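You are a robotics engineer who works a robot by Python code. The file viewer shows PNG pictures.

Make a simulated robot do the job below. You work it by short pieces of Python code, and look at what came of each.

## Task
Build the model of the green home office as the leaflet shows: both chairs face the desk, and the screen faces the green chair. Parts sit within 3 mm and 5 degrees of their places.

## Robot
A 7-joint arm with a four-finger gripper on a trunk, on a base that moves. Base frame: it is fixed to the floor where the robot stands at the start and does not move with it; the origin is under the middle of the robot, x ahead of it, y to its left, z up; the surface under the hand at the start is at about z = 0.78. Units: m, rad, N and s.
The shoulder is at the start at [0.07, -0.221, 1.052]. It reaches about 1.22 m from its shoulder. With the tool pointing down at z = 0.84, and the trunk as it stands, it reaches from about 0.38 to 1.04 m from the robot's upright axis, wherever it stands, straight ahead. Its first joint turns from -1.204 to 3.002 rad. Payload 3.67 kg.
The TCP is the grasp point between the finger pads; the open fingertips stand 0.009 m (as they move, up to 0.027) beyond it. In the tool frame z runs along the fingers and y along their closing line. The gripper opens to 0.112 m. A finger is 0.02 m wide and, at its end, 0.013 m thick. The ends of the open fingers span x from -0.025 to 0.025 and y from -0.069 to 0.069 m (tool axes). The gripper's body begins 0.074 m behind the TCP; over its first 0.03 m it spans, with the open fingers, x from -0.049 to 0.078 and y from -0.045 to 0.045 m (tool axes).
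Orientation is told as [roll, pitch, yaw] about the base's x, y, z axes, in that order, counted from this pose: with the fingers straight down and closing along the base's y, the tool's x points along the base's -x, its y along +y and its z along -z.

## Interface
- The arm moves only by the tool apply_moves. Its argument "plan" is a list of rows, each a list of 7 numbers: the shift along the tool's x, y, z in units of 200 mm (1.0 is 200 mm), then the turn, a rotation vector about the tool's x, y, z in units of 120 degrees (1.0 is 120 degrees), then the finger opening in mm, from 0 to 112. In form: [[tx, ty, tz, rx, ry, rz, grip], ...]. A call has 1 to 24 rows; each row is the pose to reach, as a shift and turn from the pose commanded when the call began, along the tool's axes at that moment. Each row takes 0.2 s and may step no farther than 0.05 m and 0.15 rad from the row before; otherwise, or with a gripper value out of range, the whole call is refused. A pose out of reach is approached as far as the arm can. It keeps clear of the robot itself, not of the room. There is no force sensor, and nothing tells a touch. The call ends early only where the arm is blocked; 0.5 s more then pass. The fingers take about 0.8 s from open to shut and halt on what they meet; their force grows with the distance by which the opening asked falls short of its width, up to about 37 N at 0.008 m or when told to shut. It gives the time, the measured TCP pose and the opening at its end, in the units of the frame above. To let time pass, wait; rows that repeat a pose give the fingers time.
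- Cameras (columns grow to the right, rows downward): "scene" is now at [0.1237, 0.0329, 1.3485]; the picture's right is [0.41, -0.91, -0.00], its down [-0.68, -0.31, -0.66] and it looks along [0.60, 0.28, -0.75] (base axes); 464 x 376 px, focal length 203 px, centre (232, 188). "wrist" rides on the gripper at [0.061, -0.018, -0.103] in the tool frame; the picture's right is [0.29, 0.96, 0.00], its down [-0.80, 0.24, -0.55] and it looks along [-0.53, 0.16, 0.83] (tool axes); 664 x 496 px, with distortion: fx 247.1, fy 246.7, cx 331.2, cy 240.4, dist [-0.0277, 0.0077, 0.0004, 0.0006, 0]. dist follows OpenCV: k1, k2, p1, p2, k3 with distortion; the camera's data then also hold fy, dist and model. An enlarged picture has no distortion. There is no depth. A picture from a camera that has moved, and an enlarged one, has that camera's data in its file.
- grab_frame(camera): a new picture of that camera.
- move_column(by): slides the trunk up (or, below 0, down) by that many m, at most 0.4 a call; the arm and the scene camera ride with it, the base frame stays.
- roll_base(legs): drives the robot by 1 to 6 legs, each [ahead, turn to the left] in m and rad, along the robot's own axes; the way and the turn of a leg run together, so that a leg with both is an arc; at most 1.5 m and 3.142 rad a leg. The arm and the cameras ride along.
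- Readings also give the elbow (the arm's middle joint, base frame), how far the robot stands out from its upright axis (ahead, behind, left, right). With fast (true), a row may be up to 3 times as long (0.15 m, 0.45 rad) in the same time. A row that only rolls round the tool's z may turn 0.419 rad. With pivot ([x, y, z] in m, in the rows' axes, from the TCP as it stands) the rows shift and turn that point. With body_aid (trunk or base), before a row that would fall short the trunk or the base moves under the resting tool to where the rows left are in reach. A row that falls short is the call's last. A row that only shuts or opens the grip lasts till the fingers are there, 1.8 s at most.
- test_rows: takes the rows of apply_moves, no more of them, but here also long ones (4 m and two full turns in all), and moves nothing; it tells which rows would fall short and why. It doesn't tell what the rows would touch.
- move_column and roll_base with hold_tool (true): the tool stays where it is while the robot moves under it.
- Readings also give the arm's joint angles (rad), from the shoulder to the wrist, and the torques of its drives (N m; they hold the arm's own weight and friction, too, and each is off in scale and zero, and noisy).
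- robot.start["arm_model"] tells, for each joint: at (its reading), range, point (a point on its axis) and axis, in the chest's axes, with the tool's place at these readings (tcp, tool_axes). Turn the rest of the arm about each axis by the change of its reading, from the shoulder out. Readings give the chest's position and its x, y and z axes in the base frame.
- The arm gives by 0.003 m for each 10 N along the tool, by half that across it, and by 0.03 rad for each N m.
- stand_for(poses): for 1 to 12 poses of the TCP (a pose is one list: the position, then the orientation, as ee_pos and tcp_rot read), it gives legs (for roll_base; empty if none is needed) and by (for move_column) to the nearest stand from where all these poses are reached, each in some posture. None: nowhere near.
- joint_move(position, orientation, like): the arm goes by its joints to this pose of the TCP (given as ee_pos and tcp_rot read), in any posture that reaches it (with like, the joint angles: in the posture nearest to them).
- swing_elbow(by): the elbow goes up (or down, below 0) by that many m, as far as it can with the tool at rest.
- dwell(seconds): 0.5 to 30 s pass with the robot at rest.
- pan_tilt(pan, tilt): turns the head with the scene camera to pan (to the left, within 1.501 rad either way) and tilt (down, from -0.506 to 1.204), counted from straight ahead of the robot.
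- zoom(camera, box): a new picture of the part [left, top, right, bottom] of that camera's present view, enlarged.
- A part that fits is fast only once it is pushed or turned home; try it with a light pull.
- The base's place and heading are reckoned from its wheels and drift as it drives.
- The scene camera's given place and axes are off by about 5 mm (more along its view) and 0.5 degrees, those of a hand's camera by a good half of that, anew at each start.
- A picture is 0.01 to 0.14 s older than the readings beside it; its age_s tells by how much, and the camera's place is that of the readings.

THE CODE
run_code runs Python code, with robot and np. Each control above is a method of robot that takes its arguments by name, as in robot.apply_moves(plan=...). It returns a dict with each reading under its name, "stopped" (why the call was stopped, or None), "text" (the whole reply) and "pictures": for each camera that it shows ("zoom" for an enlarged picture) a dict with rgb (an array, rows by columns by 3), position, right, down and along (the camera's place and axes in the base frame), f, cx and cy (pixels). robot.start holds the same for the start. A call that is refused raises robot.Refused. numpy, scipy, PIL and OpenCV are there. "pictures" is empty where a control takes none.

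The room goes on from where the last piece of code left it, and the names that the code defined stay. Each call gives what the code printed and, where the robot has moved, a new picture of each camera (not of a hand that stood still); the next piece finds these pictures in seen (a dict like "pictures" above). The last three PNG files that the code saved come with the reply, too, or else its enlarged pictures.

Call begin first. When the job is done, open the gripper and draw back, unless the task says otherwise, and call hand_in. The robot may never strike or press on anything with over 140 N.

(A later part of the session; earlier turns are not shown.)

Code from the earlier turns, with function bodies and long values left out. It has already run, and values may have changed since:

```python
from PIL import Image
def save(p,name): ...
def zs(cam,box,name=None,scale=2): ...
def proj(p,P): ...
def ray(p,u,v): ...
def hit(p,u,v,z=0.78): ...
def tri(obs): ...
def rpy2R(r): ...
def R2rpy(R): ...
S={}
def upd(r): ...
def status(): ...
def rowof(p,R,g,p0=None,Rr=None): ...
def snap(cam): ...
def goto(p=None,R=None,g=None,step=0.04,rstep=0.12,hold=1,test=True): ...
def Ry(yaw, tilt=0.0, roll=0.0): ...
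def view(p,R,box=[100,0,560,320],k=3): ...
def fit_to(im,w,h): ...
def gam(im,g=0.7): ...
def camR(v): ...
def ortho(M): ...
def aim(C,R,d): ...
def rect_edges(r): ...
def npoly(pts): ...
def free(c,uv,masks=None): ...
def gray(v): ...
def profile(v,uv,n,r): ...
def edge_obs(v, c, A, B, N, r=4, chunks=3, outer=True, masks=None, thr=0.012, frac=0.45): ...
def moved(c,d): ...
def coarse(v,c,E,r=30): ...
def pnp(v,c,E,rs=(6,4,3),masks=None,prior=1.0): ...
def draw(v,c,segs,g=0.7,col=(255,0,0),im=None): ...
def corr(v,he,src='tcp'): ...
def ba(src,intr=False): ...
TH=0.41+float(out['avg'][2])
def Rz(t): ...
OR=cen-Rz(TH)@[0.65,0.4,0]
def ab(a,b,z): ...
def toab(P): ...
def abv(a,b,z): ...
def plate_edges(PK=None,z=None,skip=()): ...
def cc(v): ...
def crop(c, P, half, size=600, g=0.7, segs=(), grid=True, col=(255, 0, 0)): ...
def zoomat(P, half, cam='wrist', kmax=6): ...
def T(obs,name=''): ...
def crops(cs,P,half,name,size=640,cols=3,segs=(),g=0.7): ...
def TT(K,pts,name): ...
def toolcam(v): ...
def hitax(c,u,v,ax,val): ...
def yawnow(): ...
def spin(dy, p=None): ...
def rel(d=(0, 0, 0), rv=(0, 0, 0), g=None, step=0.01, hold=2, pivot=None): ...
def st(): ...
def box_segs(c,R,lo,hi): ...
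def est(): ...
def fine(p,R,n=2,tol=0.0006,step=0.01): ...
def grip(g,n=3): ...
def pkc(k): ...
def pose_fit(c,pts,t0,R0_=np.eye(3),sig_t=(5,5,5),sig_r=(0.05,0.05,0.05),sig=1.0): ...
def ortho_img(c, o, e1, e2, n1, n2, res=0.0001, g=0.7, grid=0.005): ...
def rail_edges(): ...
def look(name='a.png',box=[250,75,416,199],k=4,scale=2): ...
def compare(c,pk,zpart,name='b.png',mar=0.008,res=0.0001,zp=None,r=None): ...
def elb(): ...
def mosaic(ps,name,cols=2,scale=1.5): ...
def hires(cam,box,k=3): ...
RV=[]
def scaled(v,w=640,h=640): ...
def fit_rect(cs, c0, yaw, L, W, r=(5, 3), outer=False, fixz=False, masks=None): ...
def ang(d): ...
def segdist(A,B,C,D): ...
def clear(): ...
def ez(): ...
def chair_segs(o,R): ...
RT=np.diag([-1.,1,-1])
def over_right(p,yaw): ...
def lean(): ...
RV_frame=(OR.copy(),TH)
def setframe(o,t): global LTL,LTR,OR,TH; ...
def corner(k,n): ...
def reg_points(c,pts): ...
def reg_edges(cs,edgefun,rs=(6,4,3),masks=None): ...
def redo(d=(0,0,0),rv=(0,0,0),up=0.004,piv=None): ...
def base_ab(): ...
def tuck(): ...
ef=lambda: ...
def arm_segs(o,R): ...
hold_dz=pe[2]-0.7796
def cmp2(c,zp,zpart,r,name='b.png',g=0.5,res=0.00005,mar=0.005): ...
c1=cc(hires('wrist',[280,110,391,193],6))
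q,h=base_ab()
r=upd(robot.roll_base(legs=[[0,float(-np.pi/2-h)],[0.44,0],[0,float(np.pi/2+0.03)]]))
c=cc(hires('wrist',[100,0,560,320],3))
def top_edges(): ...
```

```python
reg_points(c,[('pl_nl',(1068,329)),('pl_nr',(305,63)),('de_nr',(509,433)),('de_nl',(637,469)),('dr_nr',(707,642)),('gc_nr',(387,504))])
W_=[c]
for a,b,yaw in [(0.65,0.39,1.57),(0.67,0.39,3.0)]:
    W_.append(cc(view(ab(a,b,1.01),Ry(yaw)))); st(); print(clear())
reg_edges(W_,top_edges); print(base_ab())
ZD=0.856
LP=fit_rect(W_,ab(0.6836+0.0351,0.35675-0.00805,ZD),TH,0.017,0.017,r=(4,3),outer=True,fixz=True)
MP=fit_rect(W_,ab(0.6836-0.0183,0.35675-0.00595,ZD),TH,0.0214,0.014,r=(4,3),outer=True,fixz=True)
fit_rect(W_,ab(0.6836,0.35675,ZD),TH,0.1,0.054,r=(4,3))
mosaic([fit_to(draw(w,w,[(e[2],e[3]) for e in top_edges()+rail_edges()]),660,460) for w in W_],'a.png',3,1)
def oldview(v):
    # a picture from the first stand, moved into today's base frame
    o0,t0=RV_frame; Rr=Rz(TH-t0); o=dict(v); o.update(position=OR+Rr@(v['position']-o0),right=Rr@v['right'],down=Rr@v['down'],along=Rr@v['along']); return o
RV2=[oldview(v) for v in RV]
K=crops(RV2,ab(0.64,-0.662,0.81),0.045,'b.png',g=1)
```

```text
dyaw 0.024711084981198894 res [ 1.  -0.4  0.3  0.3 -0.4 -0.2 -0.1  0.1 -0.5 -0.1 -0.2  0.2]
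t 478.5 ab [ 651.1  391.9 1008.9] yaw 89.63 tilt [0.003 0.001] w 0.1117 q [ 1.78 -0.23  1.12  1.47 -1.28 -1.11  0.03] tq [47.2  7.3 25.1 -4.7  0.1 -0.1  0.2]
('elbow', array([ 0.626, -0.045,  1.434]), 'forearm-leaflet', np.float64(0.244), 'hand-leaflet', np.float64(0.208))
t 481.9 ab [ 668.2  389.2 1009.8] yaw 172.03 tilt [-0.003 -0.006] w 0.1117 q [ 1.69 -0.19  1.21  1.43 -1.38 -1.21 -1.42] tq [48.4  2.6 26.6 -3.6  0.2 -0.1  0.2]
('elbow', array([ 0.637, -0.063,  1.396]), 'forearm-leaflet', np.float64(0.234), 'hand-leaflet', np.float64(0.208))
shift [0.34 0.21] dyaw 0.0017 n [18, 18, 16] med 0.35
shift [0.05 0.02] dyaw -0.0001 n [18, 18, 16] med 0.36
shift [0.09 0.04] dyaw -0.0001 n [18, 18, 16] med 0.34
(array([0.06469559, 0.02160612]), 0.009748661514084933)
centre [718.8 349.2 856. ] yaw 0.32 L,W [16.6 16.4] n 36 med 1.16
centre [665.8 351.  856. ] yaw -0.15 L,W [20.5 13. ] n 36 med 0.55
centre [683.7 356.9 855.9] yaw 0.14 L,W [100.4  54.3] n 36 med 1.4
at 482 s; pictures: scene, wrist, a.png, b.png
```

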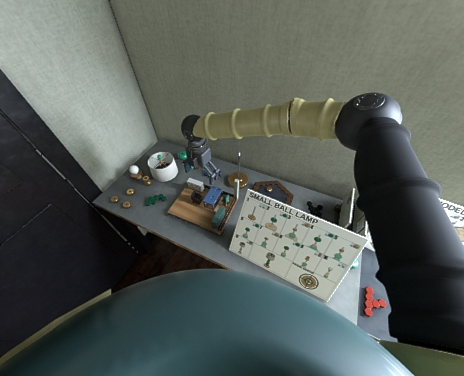

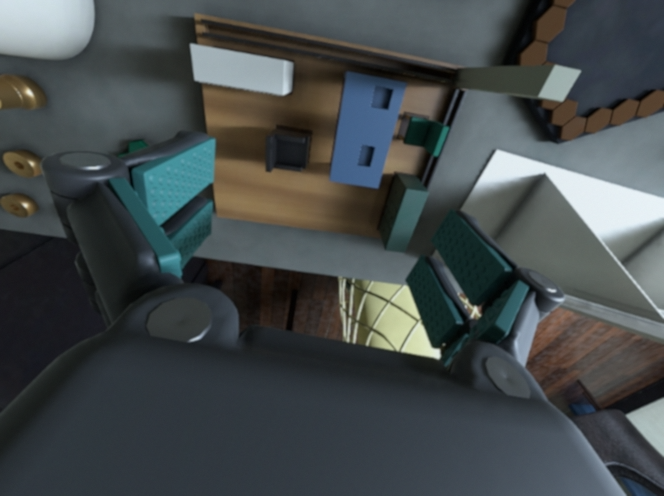

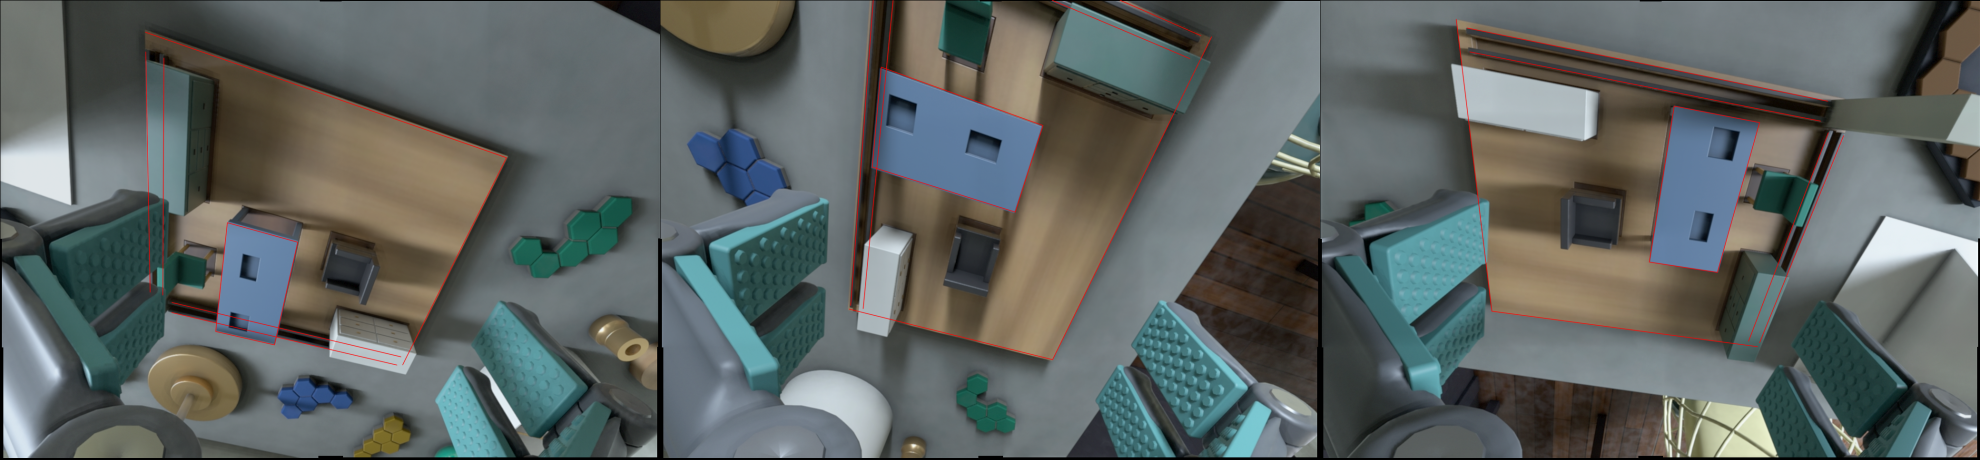

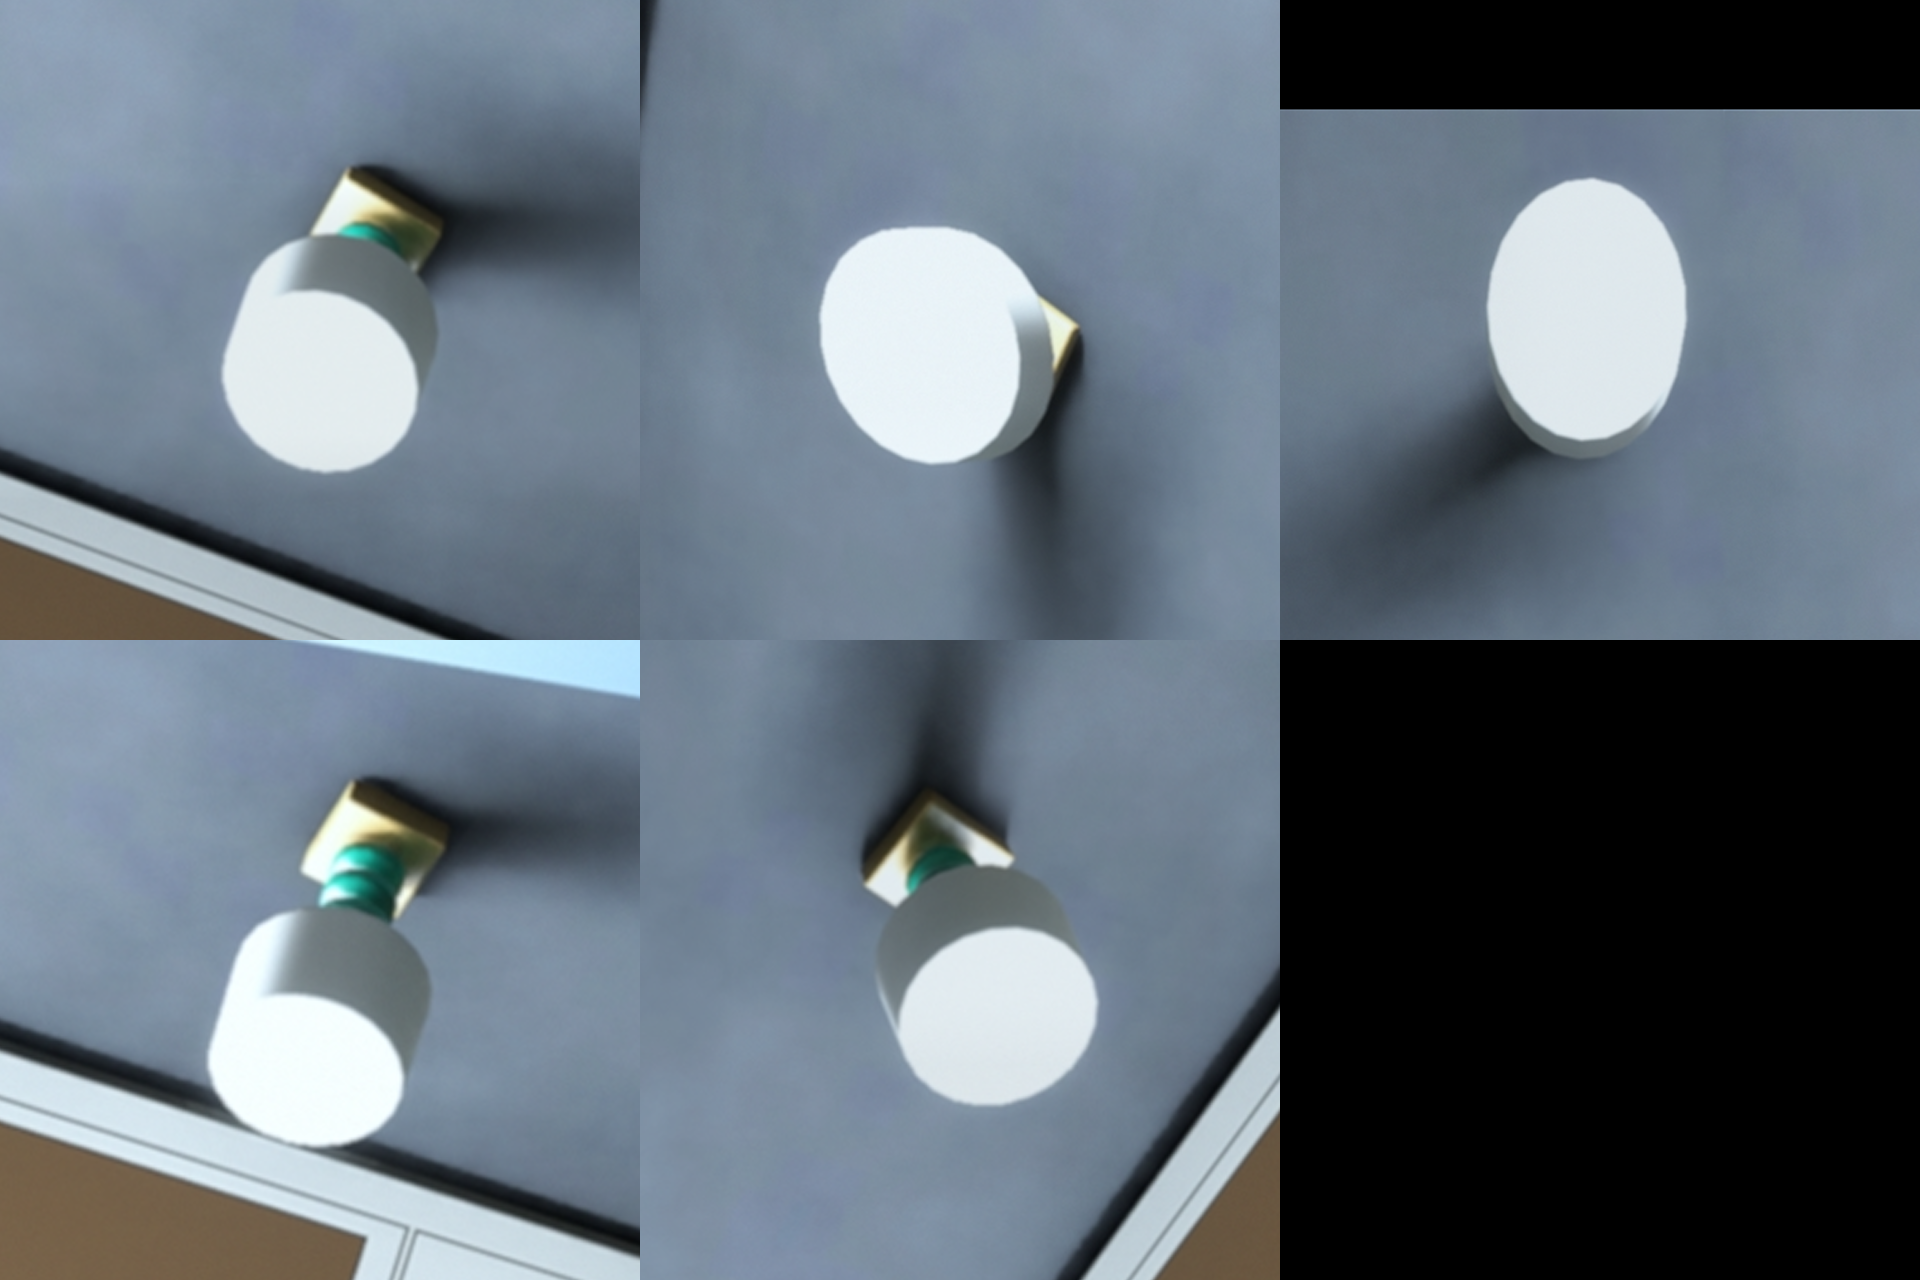

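```python
lt=TT(K,[(320,381),(280,356),None,(306,430),(357,376)],'shade top')
lnr=TT(K,[(348,176),(437,328),None,(350,157),(224,244)],'nr'); lnl=TT(K,[(442,228),None,None,(446,206),(290,159)],'nl'); lfl=TT(K,[None,None,None,(398,277),(374,219)],'fl'); lfr=hit(K[3],301,228,lnr[2]); print(toab(lfr))
yL=ang(lnl-lnr+lfl-lfr)-np.pi/2; print(np.degrees(yL-TH),np.degrees(ang(lfl+lfr-lnl-lnr)-TH),toab((lnr+lnl+lfl+lfr)/4))
cL=np.r_[lt[:2],0.7796]; HL=lt[2]-0.7796
def cyl_segs(o,r,z0,z1,n=24):
    t=np.linspace(0,2*np.pi,n+1); return [(o+[r*np.cos(t[i]),r*np.sin(t[i]),z],o+[r*np.cos(t[i+1]),r*np.sin(t[i+1]),z]) for z in (z0,z1) for i in range(n)]
psi=yL-TH
goto(ab(0.65,0.38,1.17),Ry(1.0),g=50); goto(ab(0.6,-0.1,1.18),Ry(psi)); upd(robot.swing_elbow(by=0.2)); goto(np.r_[cL[:2],1.13]); print(clear(),lean())
goto(cL+Rz(yL)@[-0.04,0,0.15],hold=3); st(); print(clear(),lean())
c=cc(zoomat(cL+[0,0,0.03],0.035)); LV=[c]
Image.fromarray(draw(c,c,box_segs(cL,Rz(yL),(-.008,-.008,0),(.008,.008,.0055))+cyl_segs(cL,0.012,HL-0.018,HL),g=1)).resize((1328,992),Image.LANCZOS).save('a.png')
```

```text
shade top [ 638.7 -658.8  834.2] [1.1 0.5 0.5 0.8]
nr [ 628.8 -664.2  785.1] [1.  0.4 0.3 0.9]
nl [ 632.8 -648.9  785.6] [1.3 0.4 0.9]
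fl [ 649.6 -653.8  784.3] [0.4 0.4]
[ 0.64384727 -0.66906528  0.78514843]
-17.715304828114 -17.093884980925363 [ 0.63875493 -0.65900168  0.7850581 ]
('elbow', array([ 0.289, -0.573,  1.677]), 'forearm-leaflet', np.float64(0.514), 'hand-leaflet', np.float64(0.428)) ('lean(a,b)', array([ 0.0001, -0.0018]), 'chest', array([0.0657, 0.0181, 1.3469]))
t 499.2 ab [ 600.7 -645.6  929.9] yaw -17.78 tilt [0.002 0.   ] w 0.0499 q [ 2.45  0.86 -0.36  1.83 -0.84 -0.44  0.24] tq [ 31.9 -44.6  10.4  -5.8   0.1  -0.1   0.1]
('elbow', array([ 0.376, -0.597,  1.577]), 'forearm-leaflet', np.float64(0.417), 'hand-leaflet', np.float64(0.405)) ('lean(a,b)', array([ 0.0003, -0.0015]), 'chest', array([0.066 , 0.0185, 1.3467]))
at 499 s; pictures: scene, wrist, a.png
```

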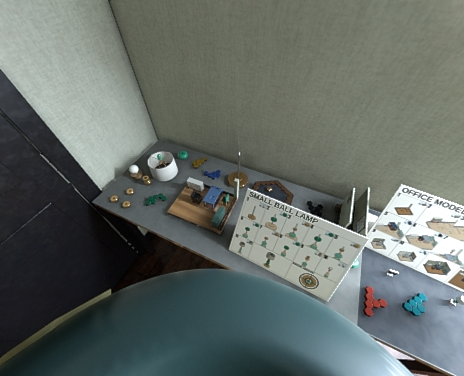

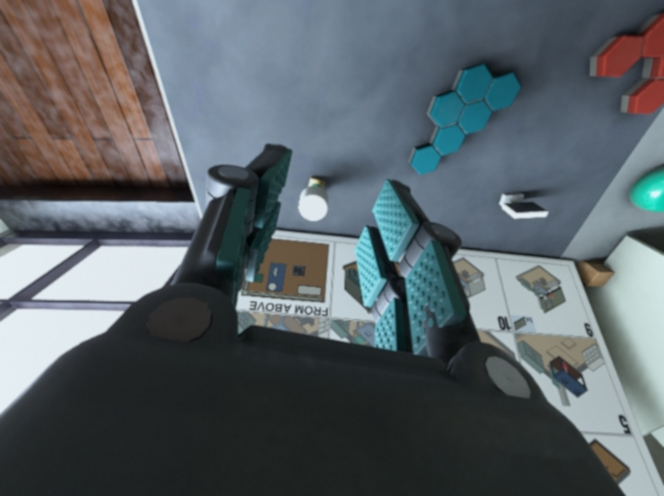

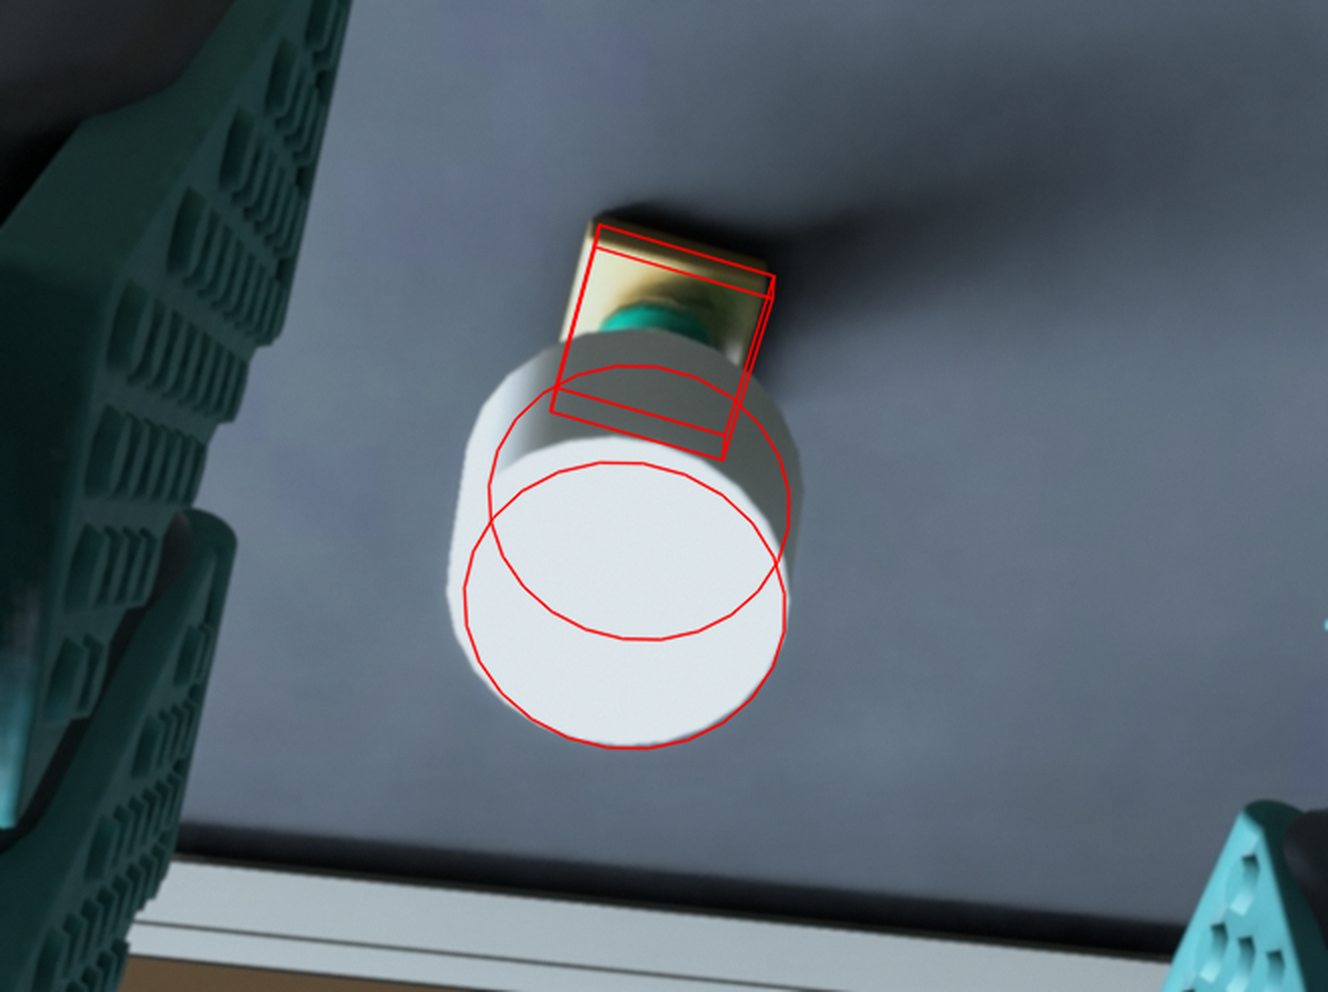

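```python
cL2=cL+Rz(yL)@[-0.001,-0.0005,0]
goto(cL2+[0,0,0.10],Ry(psi),g=44,step=0.02,hold=1); fine(cL2+[0,0,0.059],Ry(psi),n=3,step=0.008); grip(31); grip(27); grip(23); grip(18); st()
pe,Re=est(); hold_dz=pe[2]-0.7796; print(hold_dz)
c0=cc(hires('wrist',[280,125,391,208],6))
rel((0,0,0.02),step=0.007,hold=0); goto(S['p']+Rz(TH)@[-0.02,0,0.06],step=0.025,hold=2); st()
c1=cc(hires('wrist',[280,125,391,208],6)); tc=toolcam(c1)
sg=box_segs(np.array([0,0,hold_dz]),RT,(-.008,-.008,0),(.008,.008,.0055))+cyl_segs(np.zeros(3),0.0129,hold_dz-HL,hold_dz-HL)
mosaic([draw(toolcam(c0),toolcam(c0),sg,g=1),draw(tc,tc,sg,g=1)],'a.png',2,1.4)
```

```text
fine err mm [ 1.   1.2 -0. ] rot [-0.0008  0.0004 -0.0007]
t 508.4 ab [ 637.9 -657.7  838.7] yaw -17.72 tilt [ 0.    -0.002] w 0.0249 q [ 2.16  0.92 -0.15  1.64 -0.84 -0.42  0.23] tq [ 35.2 -33.7   9.9  -5.8   0.2  -0.2   0.1]
0.05979073238568422
t 510.7 ab [ 619.1 -659.6  919.4] yaw -17.72 tilt [ 0.001 -0.   ] w 0.0249 q [ 2.4   0.9  -0.31  1.76 -0.86 -0.48  0.23] tq [ 32.  -43.6  11.4  -6.3   0.2  -0.2   0.1]
at 511 s; pictures: scene, wrist, a.png
```

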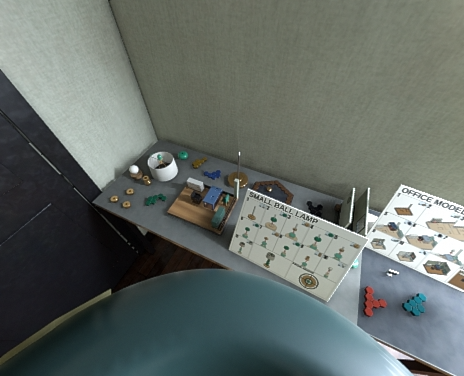

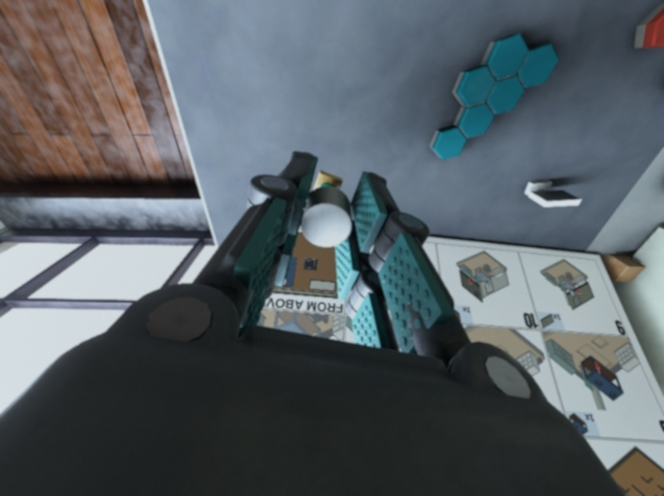

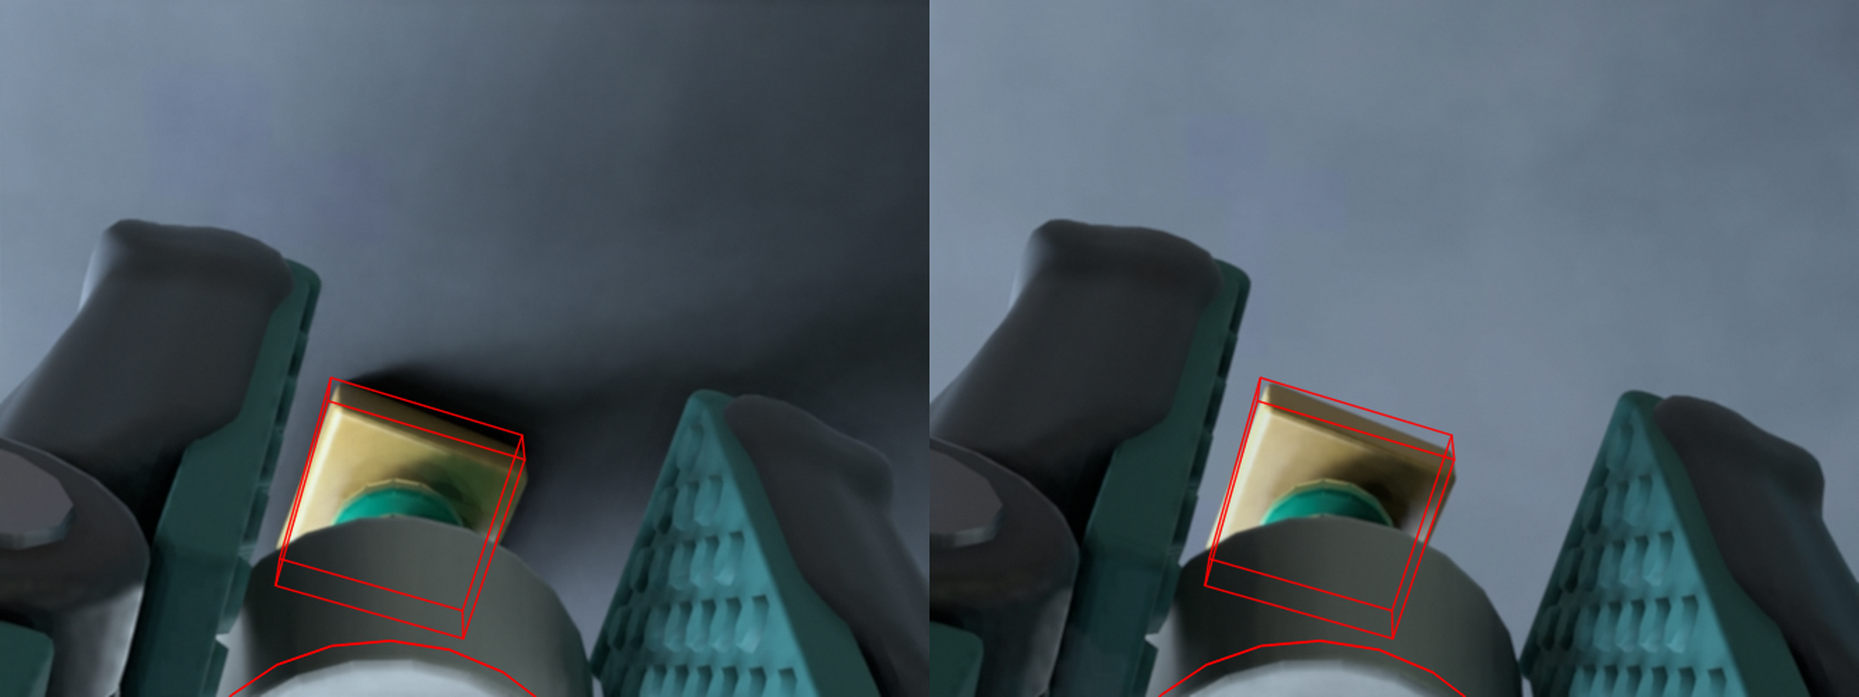

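```python
goto(ab(0.58,-0.6,1.19)); goto(ab(0.62,-0.1,1.2),Ry(0)); print(clear())
goto(np.r_[LP[:2],1.19],Ry(0)); print(clear()); goto(np.r_[LP[:2],0.98],Ry(0),hold=2); st(); print(clear())
c1=cc(hires('wrist',[280,125,391,208],6)); tc=toolcam(c1)
mosaic([ortho_img(tc,np.array([0,0,hold_dz-0.0055]),[0,1,0],[-1,0,0],(-0.013,0.013),(-0.013,0.003),res=0.00003,g=0.7)],'a.png',1,1)
```

```text
('elbow', array([ 0.359, -0.19 ,  1.818]), 'forearm-leaflet', np.float64(0.365), 'hand-leaflet', np.float64(0.143))
('elbow', array([ 0.52 , -0.016,  1.646]), 'forearm-leaflet', np.float64(0.398), 'hand-leaflet', np.float64(0.228))
t 521.9 ab [714.3 347.  980.4] yaw -0.13 tilt [ 0.001 -0.002] w 0.0249 q [ 1.94 -0.3   0.82  1.41 -0.93 -0.86  1.34] tq [48.  12.8 18.2 -7.8  0.3 -0.2  0.1]
('elbow', array([ 0.598, -0.012,  1.494]), 'forearm-leaflet', np.float64(0.226), 'hand-leaflet', np.float64(0.183))
at 522 s; pictures: scene, wrist, a.png
```

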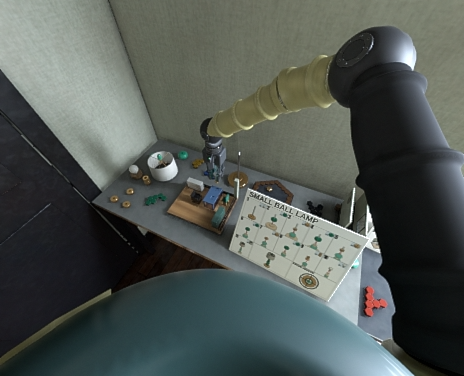

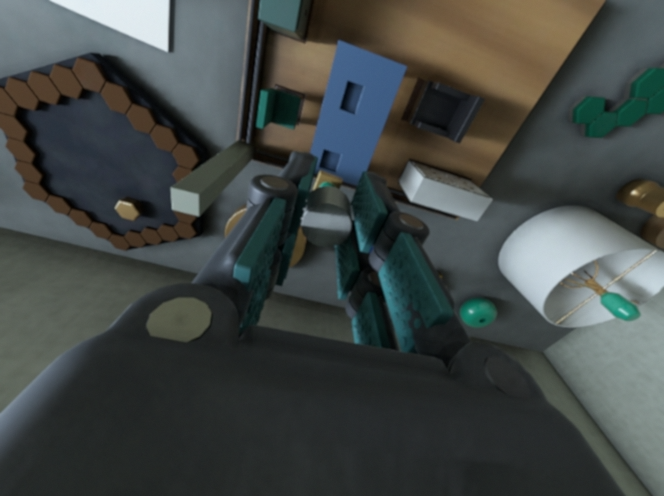

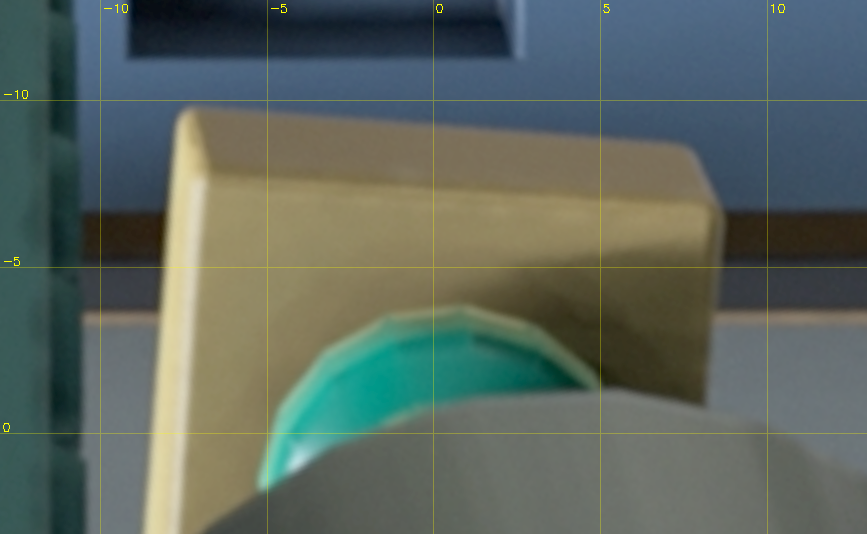

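```python
RL=Ry(np.radians(4.6)); tgt=np.r_[LP[:2],ZD+hold_dz+0.004]-Rz(TH)@[0.0006,0.00015,0]
goto(tgt+[0,0,0.015],RL,step=0.02,hold=2); fine(tgt,RL,step=0.004,n=2); st(); print(clear())
c=cc(hires('wrist',[280,125,391,208],6)); pe,Re=est(); print(toab(pe))
cmp2(c,ZD,pe[2]-hold_dz+0.0055,[710,716,341,357],g=0.7,res=0.00003,mar=0.004)
```

```text
fine err mm [0.1 0.2 0.3] rot [-0.0036 -0.0024  0.0025]
t 525.7 ab [718.6 349.2 920.2] yaw 4.74 tilt [ 0.003 -0.002] w 0.0249 q [ 1.82 -0.3   0.82  1.35 -1.05 -0.87  1.3 ] tq [48.5  8.7 19.3 -6.9  0.2 -0.1  0. ]
('elbow', array([ 0.613, -0.013,  1.438]), 'forearm-leaflet', np.float64(0.182), 'hand-leaflet', np.float64(0.187))
[0.71826309 0.34927835 0.9200653 ]
at 526 s; pictures: scene, wrist, b.png
```

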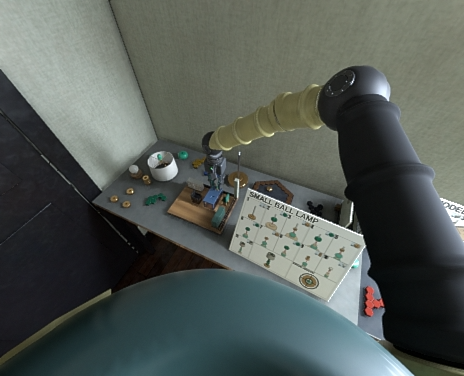

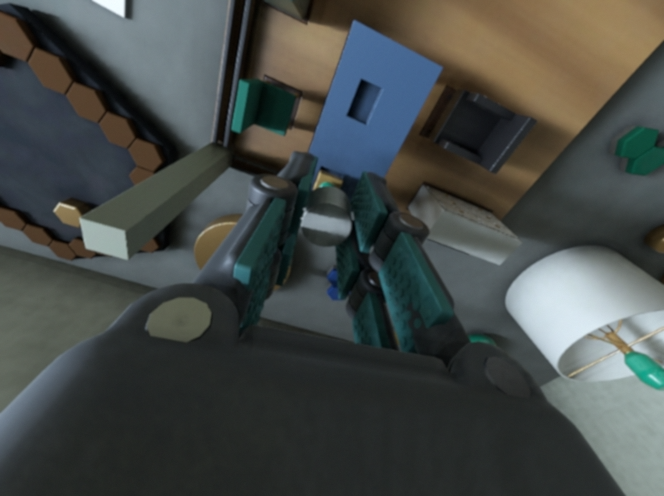

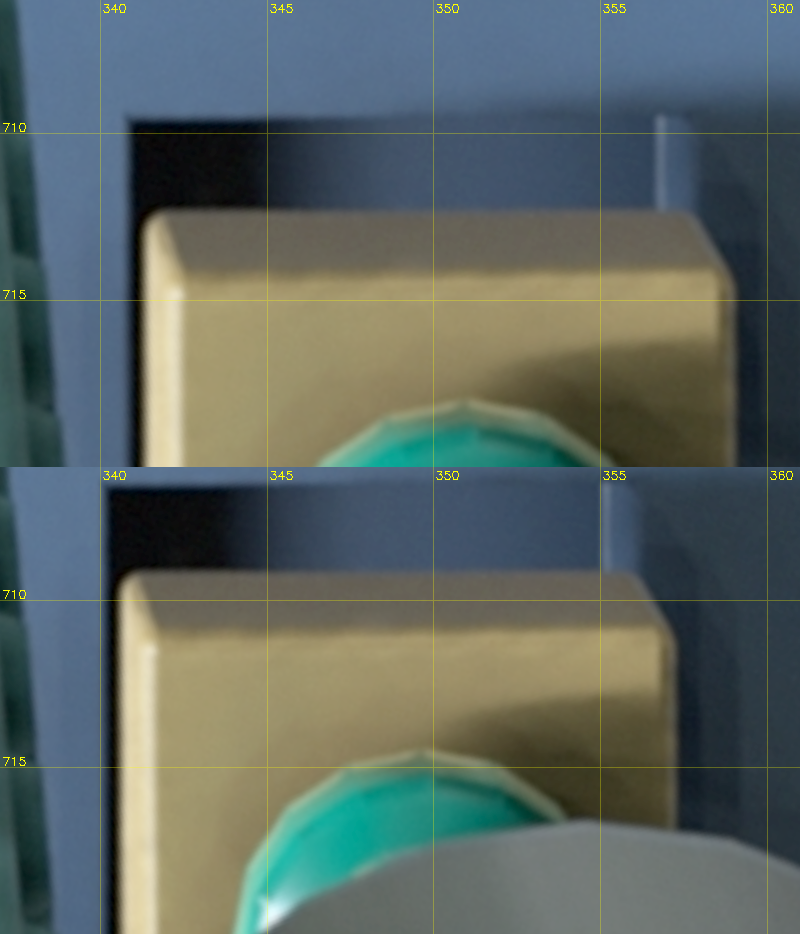

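```python
rel((-0.0006,0,-0.003),step=0.0015,hold=3); st()
c=cc(hires('wrist',[280,125,391,208],6)); pe,Re=est(); print(toab(pe))
cmp2(c,ZD,pe[2]-hold_dz+0.0055,[711,712,341,357],g=0.7,res=0.00003,mar=0.004)
```

```text
t 527.0 ab [716.8 349.4 917.8] yaw 4.74 tilt [ 0.003 -0.002] w 0.0249 q [ 1.78 -0.28  0.86  1.35 -1.12 -0.9   1.33] tq [49.6  6.  20.3 -6.   0.2 -0.2  0.1]
[0.71713649 0.34982004 0.91742246]
at 527 s; pictures: scene, wrist, b.png
```

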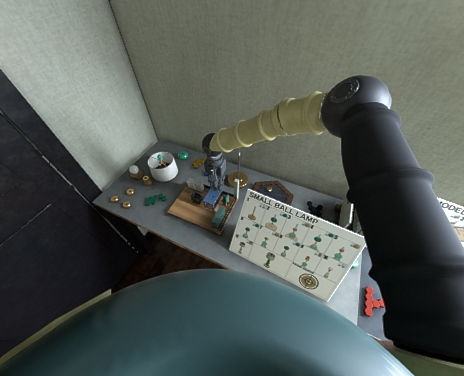

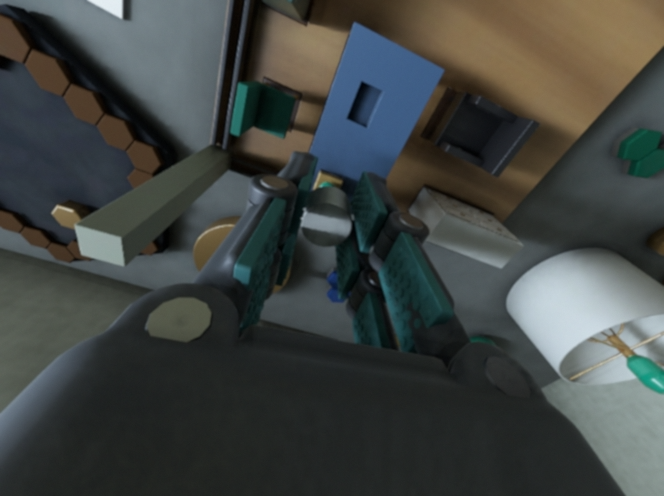

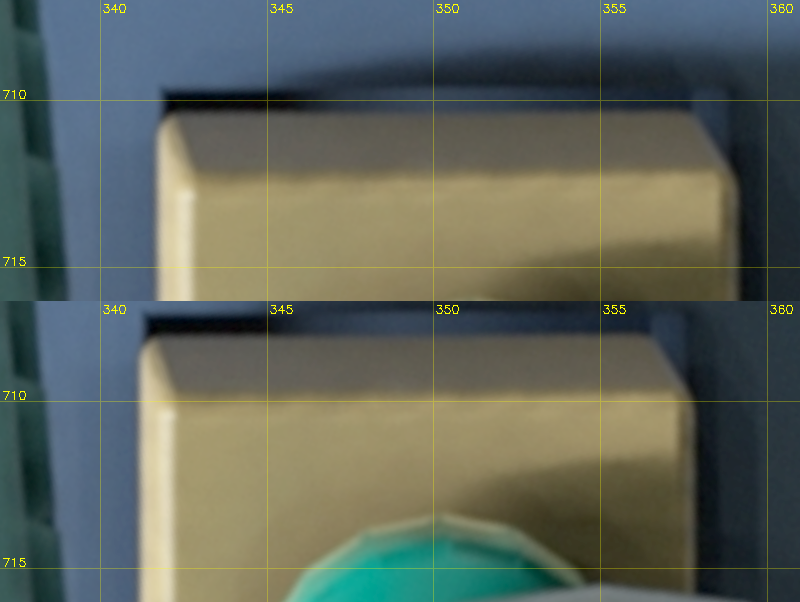

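```python
rel((0.0003,0.0005,-0.001),step=0.0015,hold=3); st()
c=cc(hires('wrist',[280,125,391,208],6)); pe,Re=est(); print(toab(pe))
cmp2(c,ZD,pe[2]-hold_dz+0.0055,[711,712,341,357],g=0.7,res=0.00003,mar=0.004)
```

```text
t 527.9 ab [717.3 351.1 916. ] yaw 4.74 tilt [ 0.005 -0.002] w 0.0249 q [ 1.78 -0.28  0.86  1.35 -1.12 -0.9   1.33] tq [49.3  6.9 20.2 -6.3  0.1 -0.   0.1]
[0.71732602 0.35066593 0.91561086]
at 528 s; pictures: scene, wrist, b.png
```

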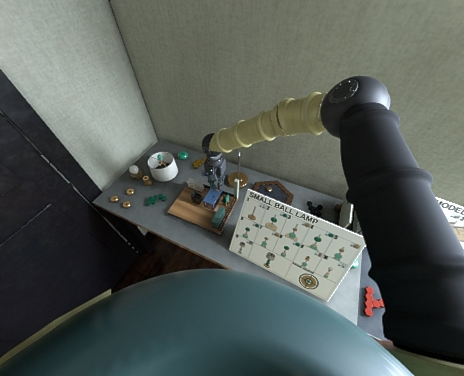

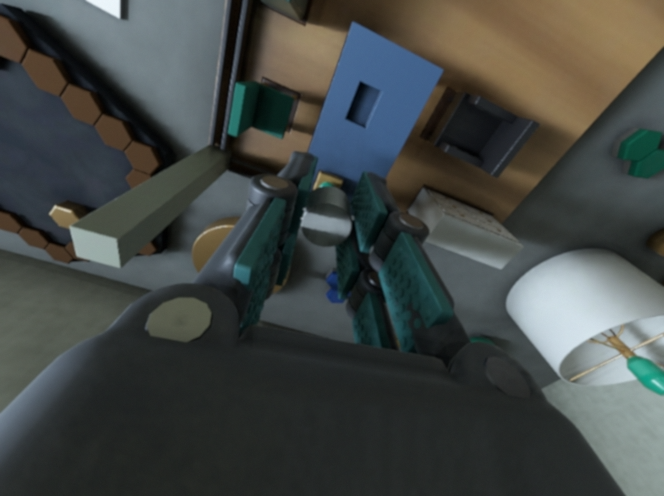

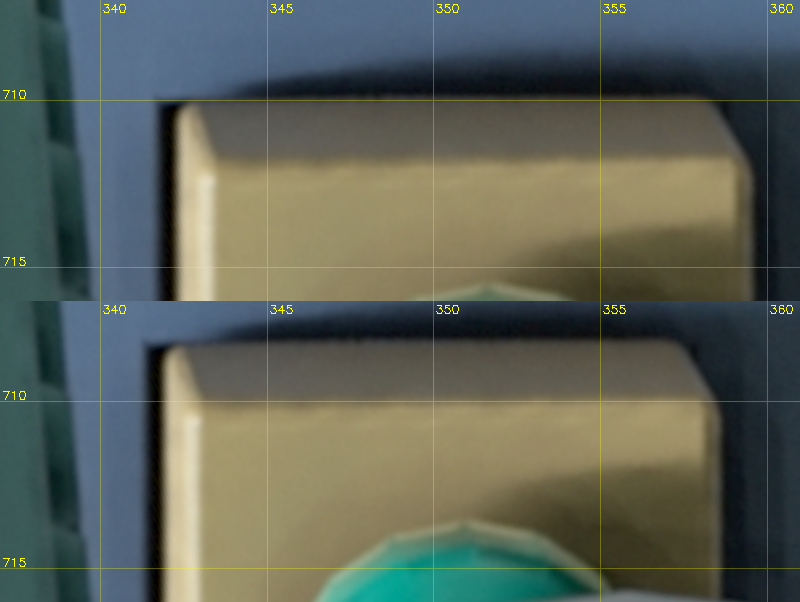

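```python
rel((0.0006,-0.0001,0),hold=2); c0=cc(hires('wrist',[280,125,391,208],6)); print(ez())
rel((0,0,-0.002),step=0.001,hold=2); st(); c1=cc(hires('wrist',[280,125,391,208],6)); print(ez(),'target',850.4+hold_dz*1e3)
mosaic([gam(c0['rgb'])[220:420,180:440],gam(c1['rgb'])[220:420,180:440]],'a.png',2,3)
```

```text
[717.8 348.7 916.6]
t 529.7 ab [718.7 347.9 914.4] yaw 4.74 tilt [ 0.005 -0.002] w 0.0249 q [ 1.78 -0.28  0.86  1.35 -1.12 -0.9   1.33] tq [49.7  5.8 19.9 -5.8  0.1 -0.1  0.1]
[718.7 349.  914.1] target 910.1907323856842
at 530 s; pictures: scene, wrist, a.png
```

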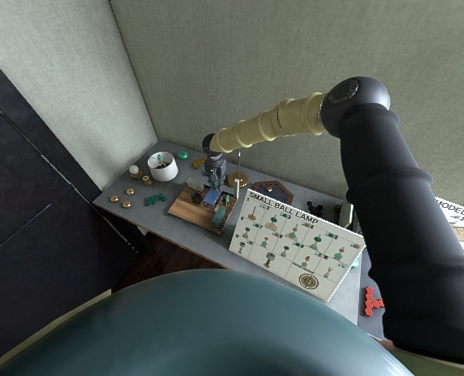

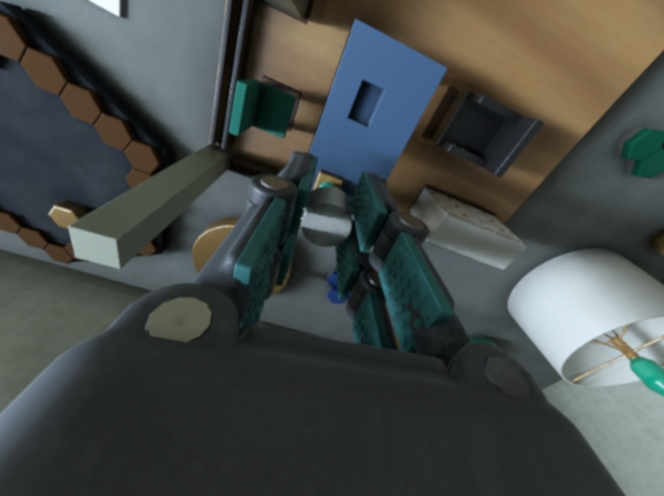

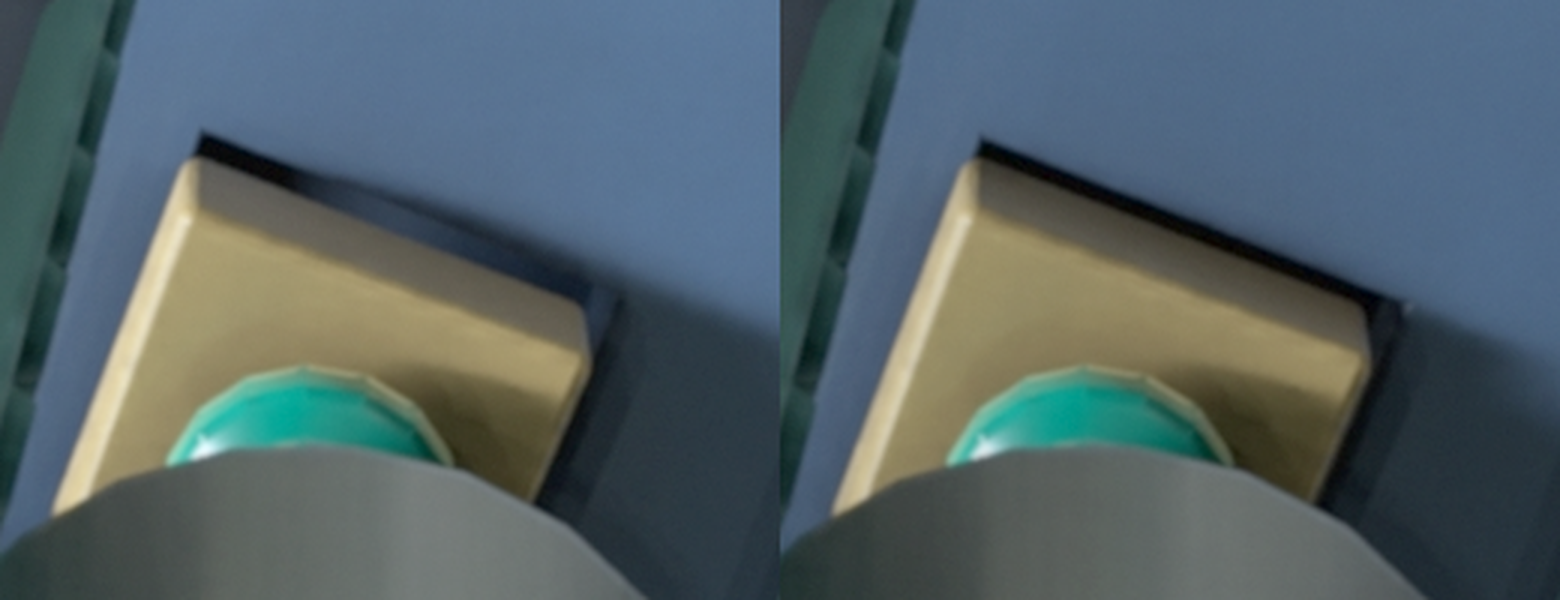

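```python
rel((-0.0001,0.0005,0),hold=3); st(); c=cc(hires('wrist',[280,125,391,208],6)); pe,Re=est(); print(toab(pe))
cmp2(c,ZD,pe[2]-hold_dz+0.0055,[711,712,341,357],g=0.7,res=0.00003,mar=0.004)
```

```text
t 530.6 ab [718.7 347.9 914.4] yaw 4.74 tilt [ 0.005 -0.002] w 0.0249 q [ 1.78 -0.28  0.86  1.35 -1.12 -0.9   1.33] tq [49.3  6.  20.1 -6.1  0.1 -0.1  0.1]
[0.71866111 0.34896851 0.9141468 ]
at 531 s; pictures: scene, wrist, b.png
```

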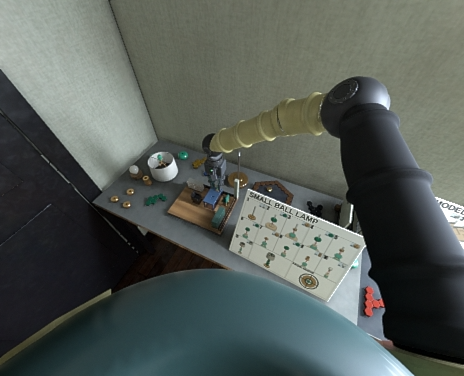

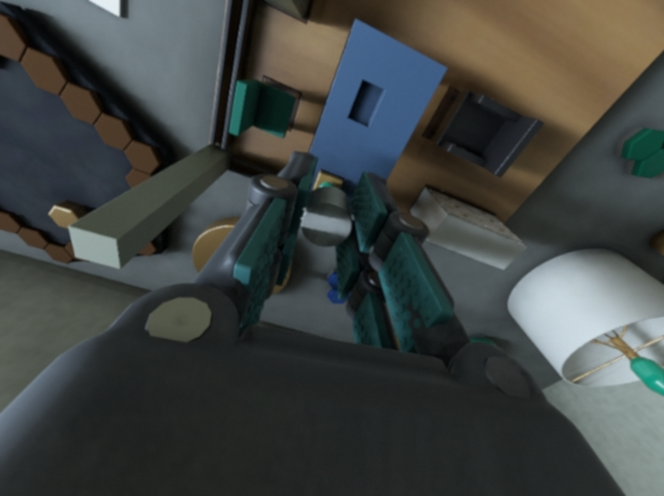

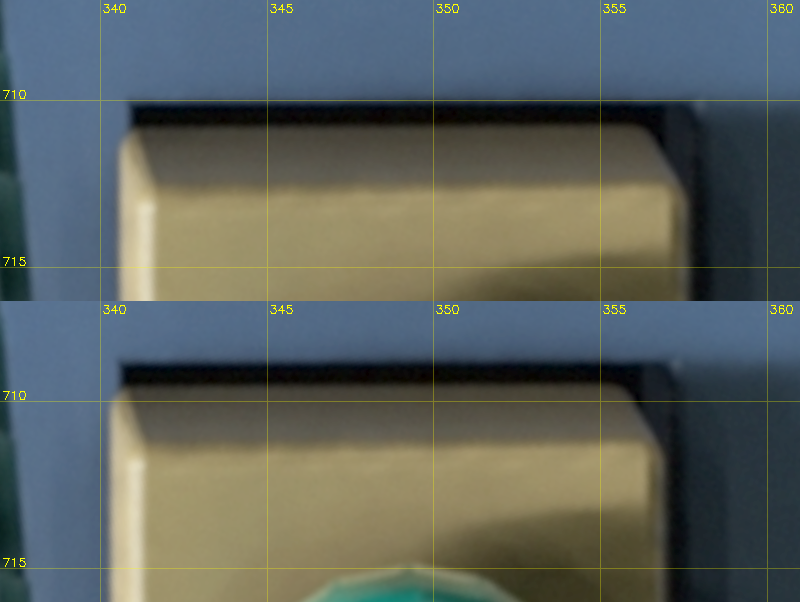

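```python
rel((0,0.0003,0.0005),hold=3); st(); c=cc(hires('wrist',[280,125,391,208],6)); pe,Re=est(); print(toab(pe))
cmp2(c,ZD,pe[2]-hold_dz+0.007,[711,712,341,357],g=0.7,res=0.00003,mar=0.004)
```

```text
t 531.5 ab [717.4 349.8 914. ] yaw 4.74 tilt [ 0.005 -0.002] w 0.0249 q [ 1.78 -0.28  0.86  1.35 -1.12 -0.9   1.33] tq [49.2  6.  20.4 -6.4  0.1 -0.1  0.1]
[0.7174318  0.34967768 0.91460907]
at 532 s; pictures: scene, wrist, b.png
```

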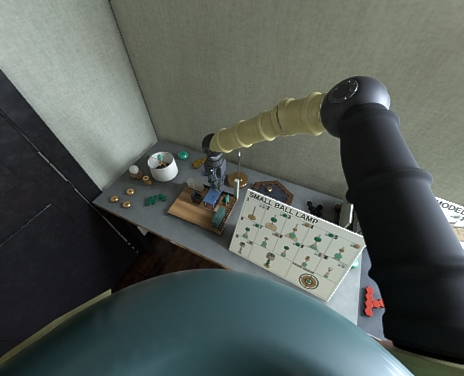

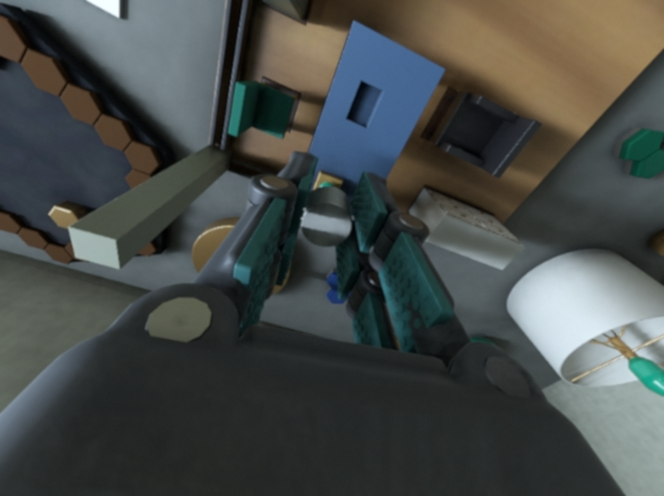

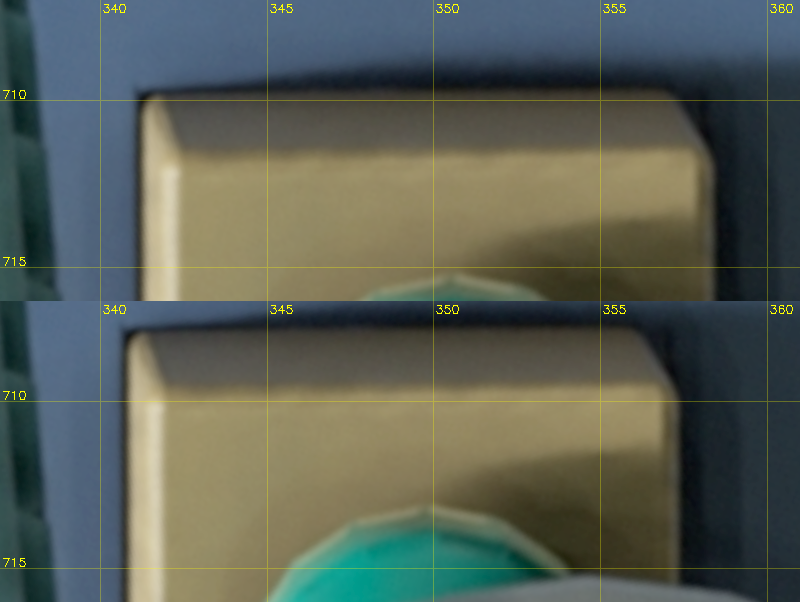

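```python
rel((0.0003,0.0004,-0.0008),hold=3); st(); c=cc(hires('wrist',[280,125,391,208],6)); pe,Re=est(); print(toab(pe))
cmp2(c,ZD,pe[2]-hold_dz+0.007,[711,712,341,357],g=0.7,res=0.00003,mar=0.004)
```

```text
t 532.4 ab [718.6 349.3 913.1] yaw 4.74 tilt [ 0.005 -0.002] w 0.0249 q [ 1.77 -0.28  0.85  1.35 -1.12 -0.9   1.33] tq [49.7  6.5 20.3 -6.3  0.2 -0.1  0.1]
[0.71791141 0.34991452 0.91367641]
at 532 s; pictures: scene, wrist, b.png
```

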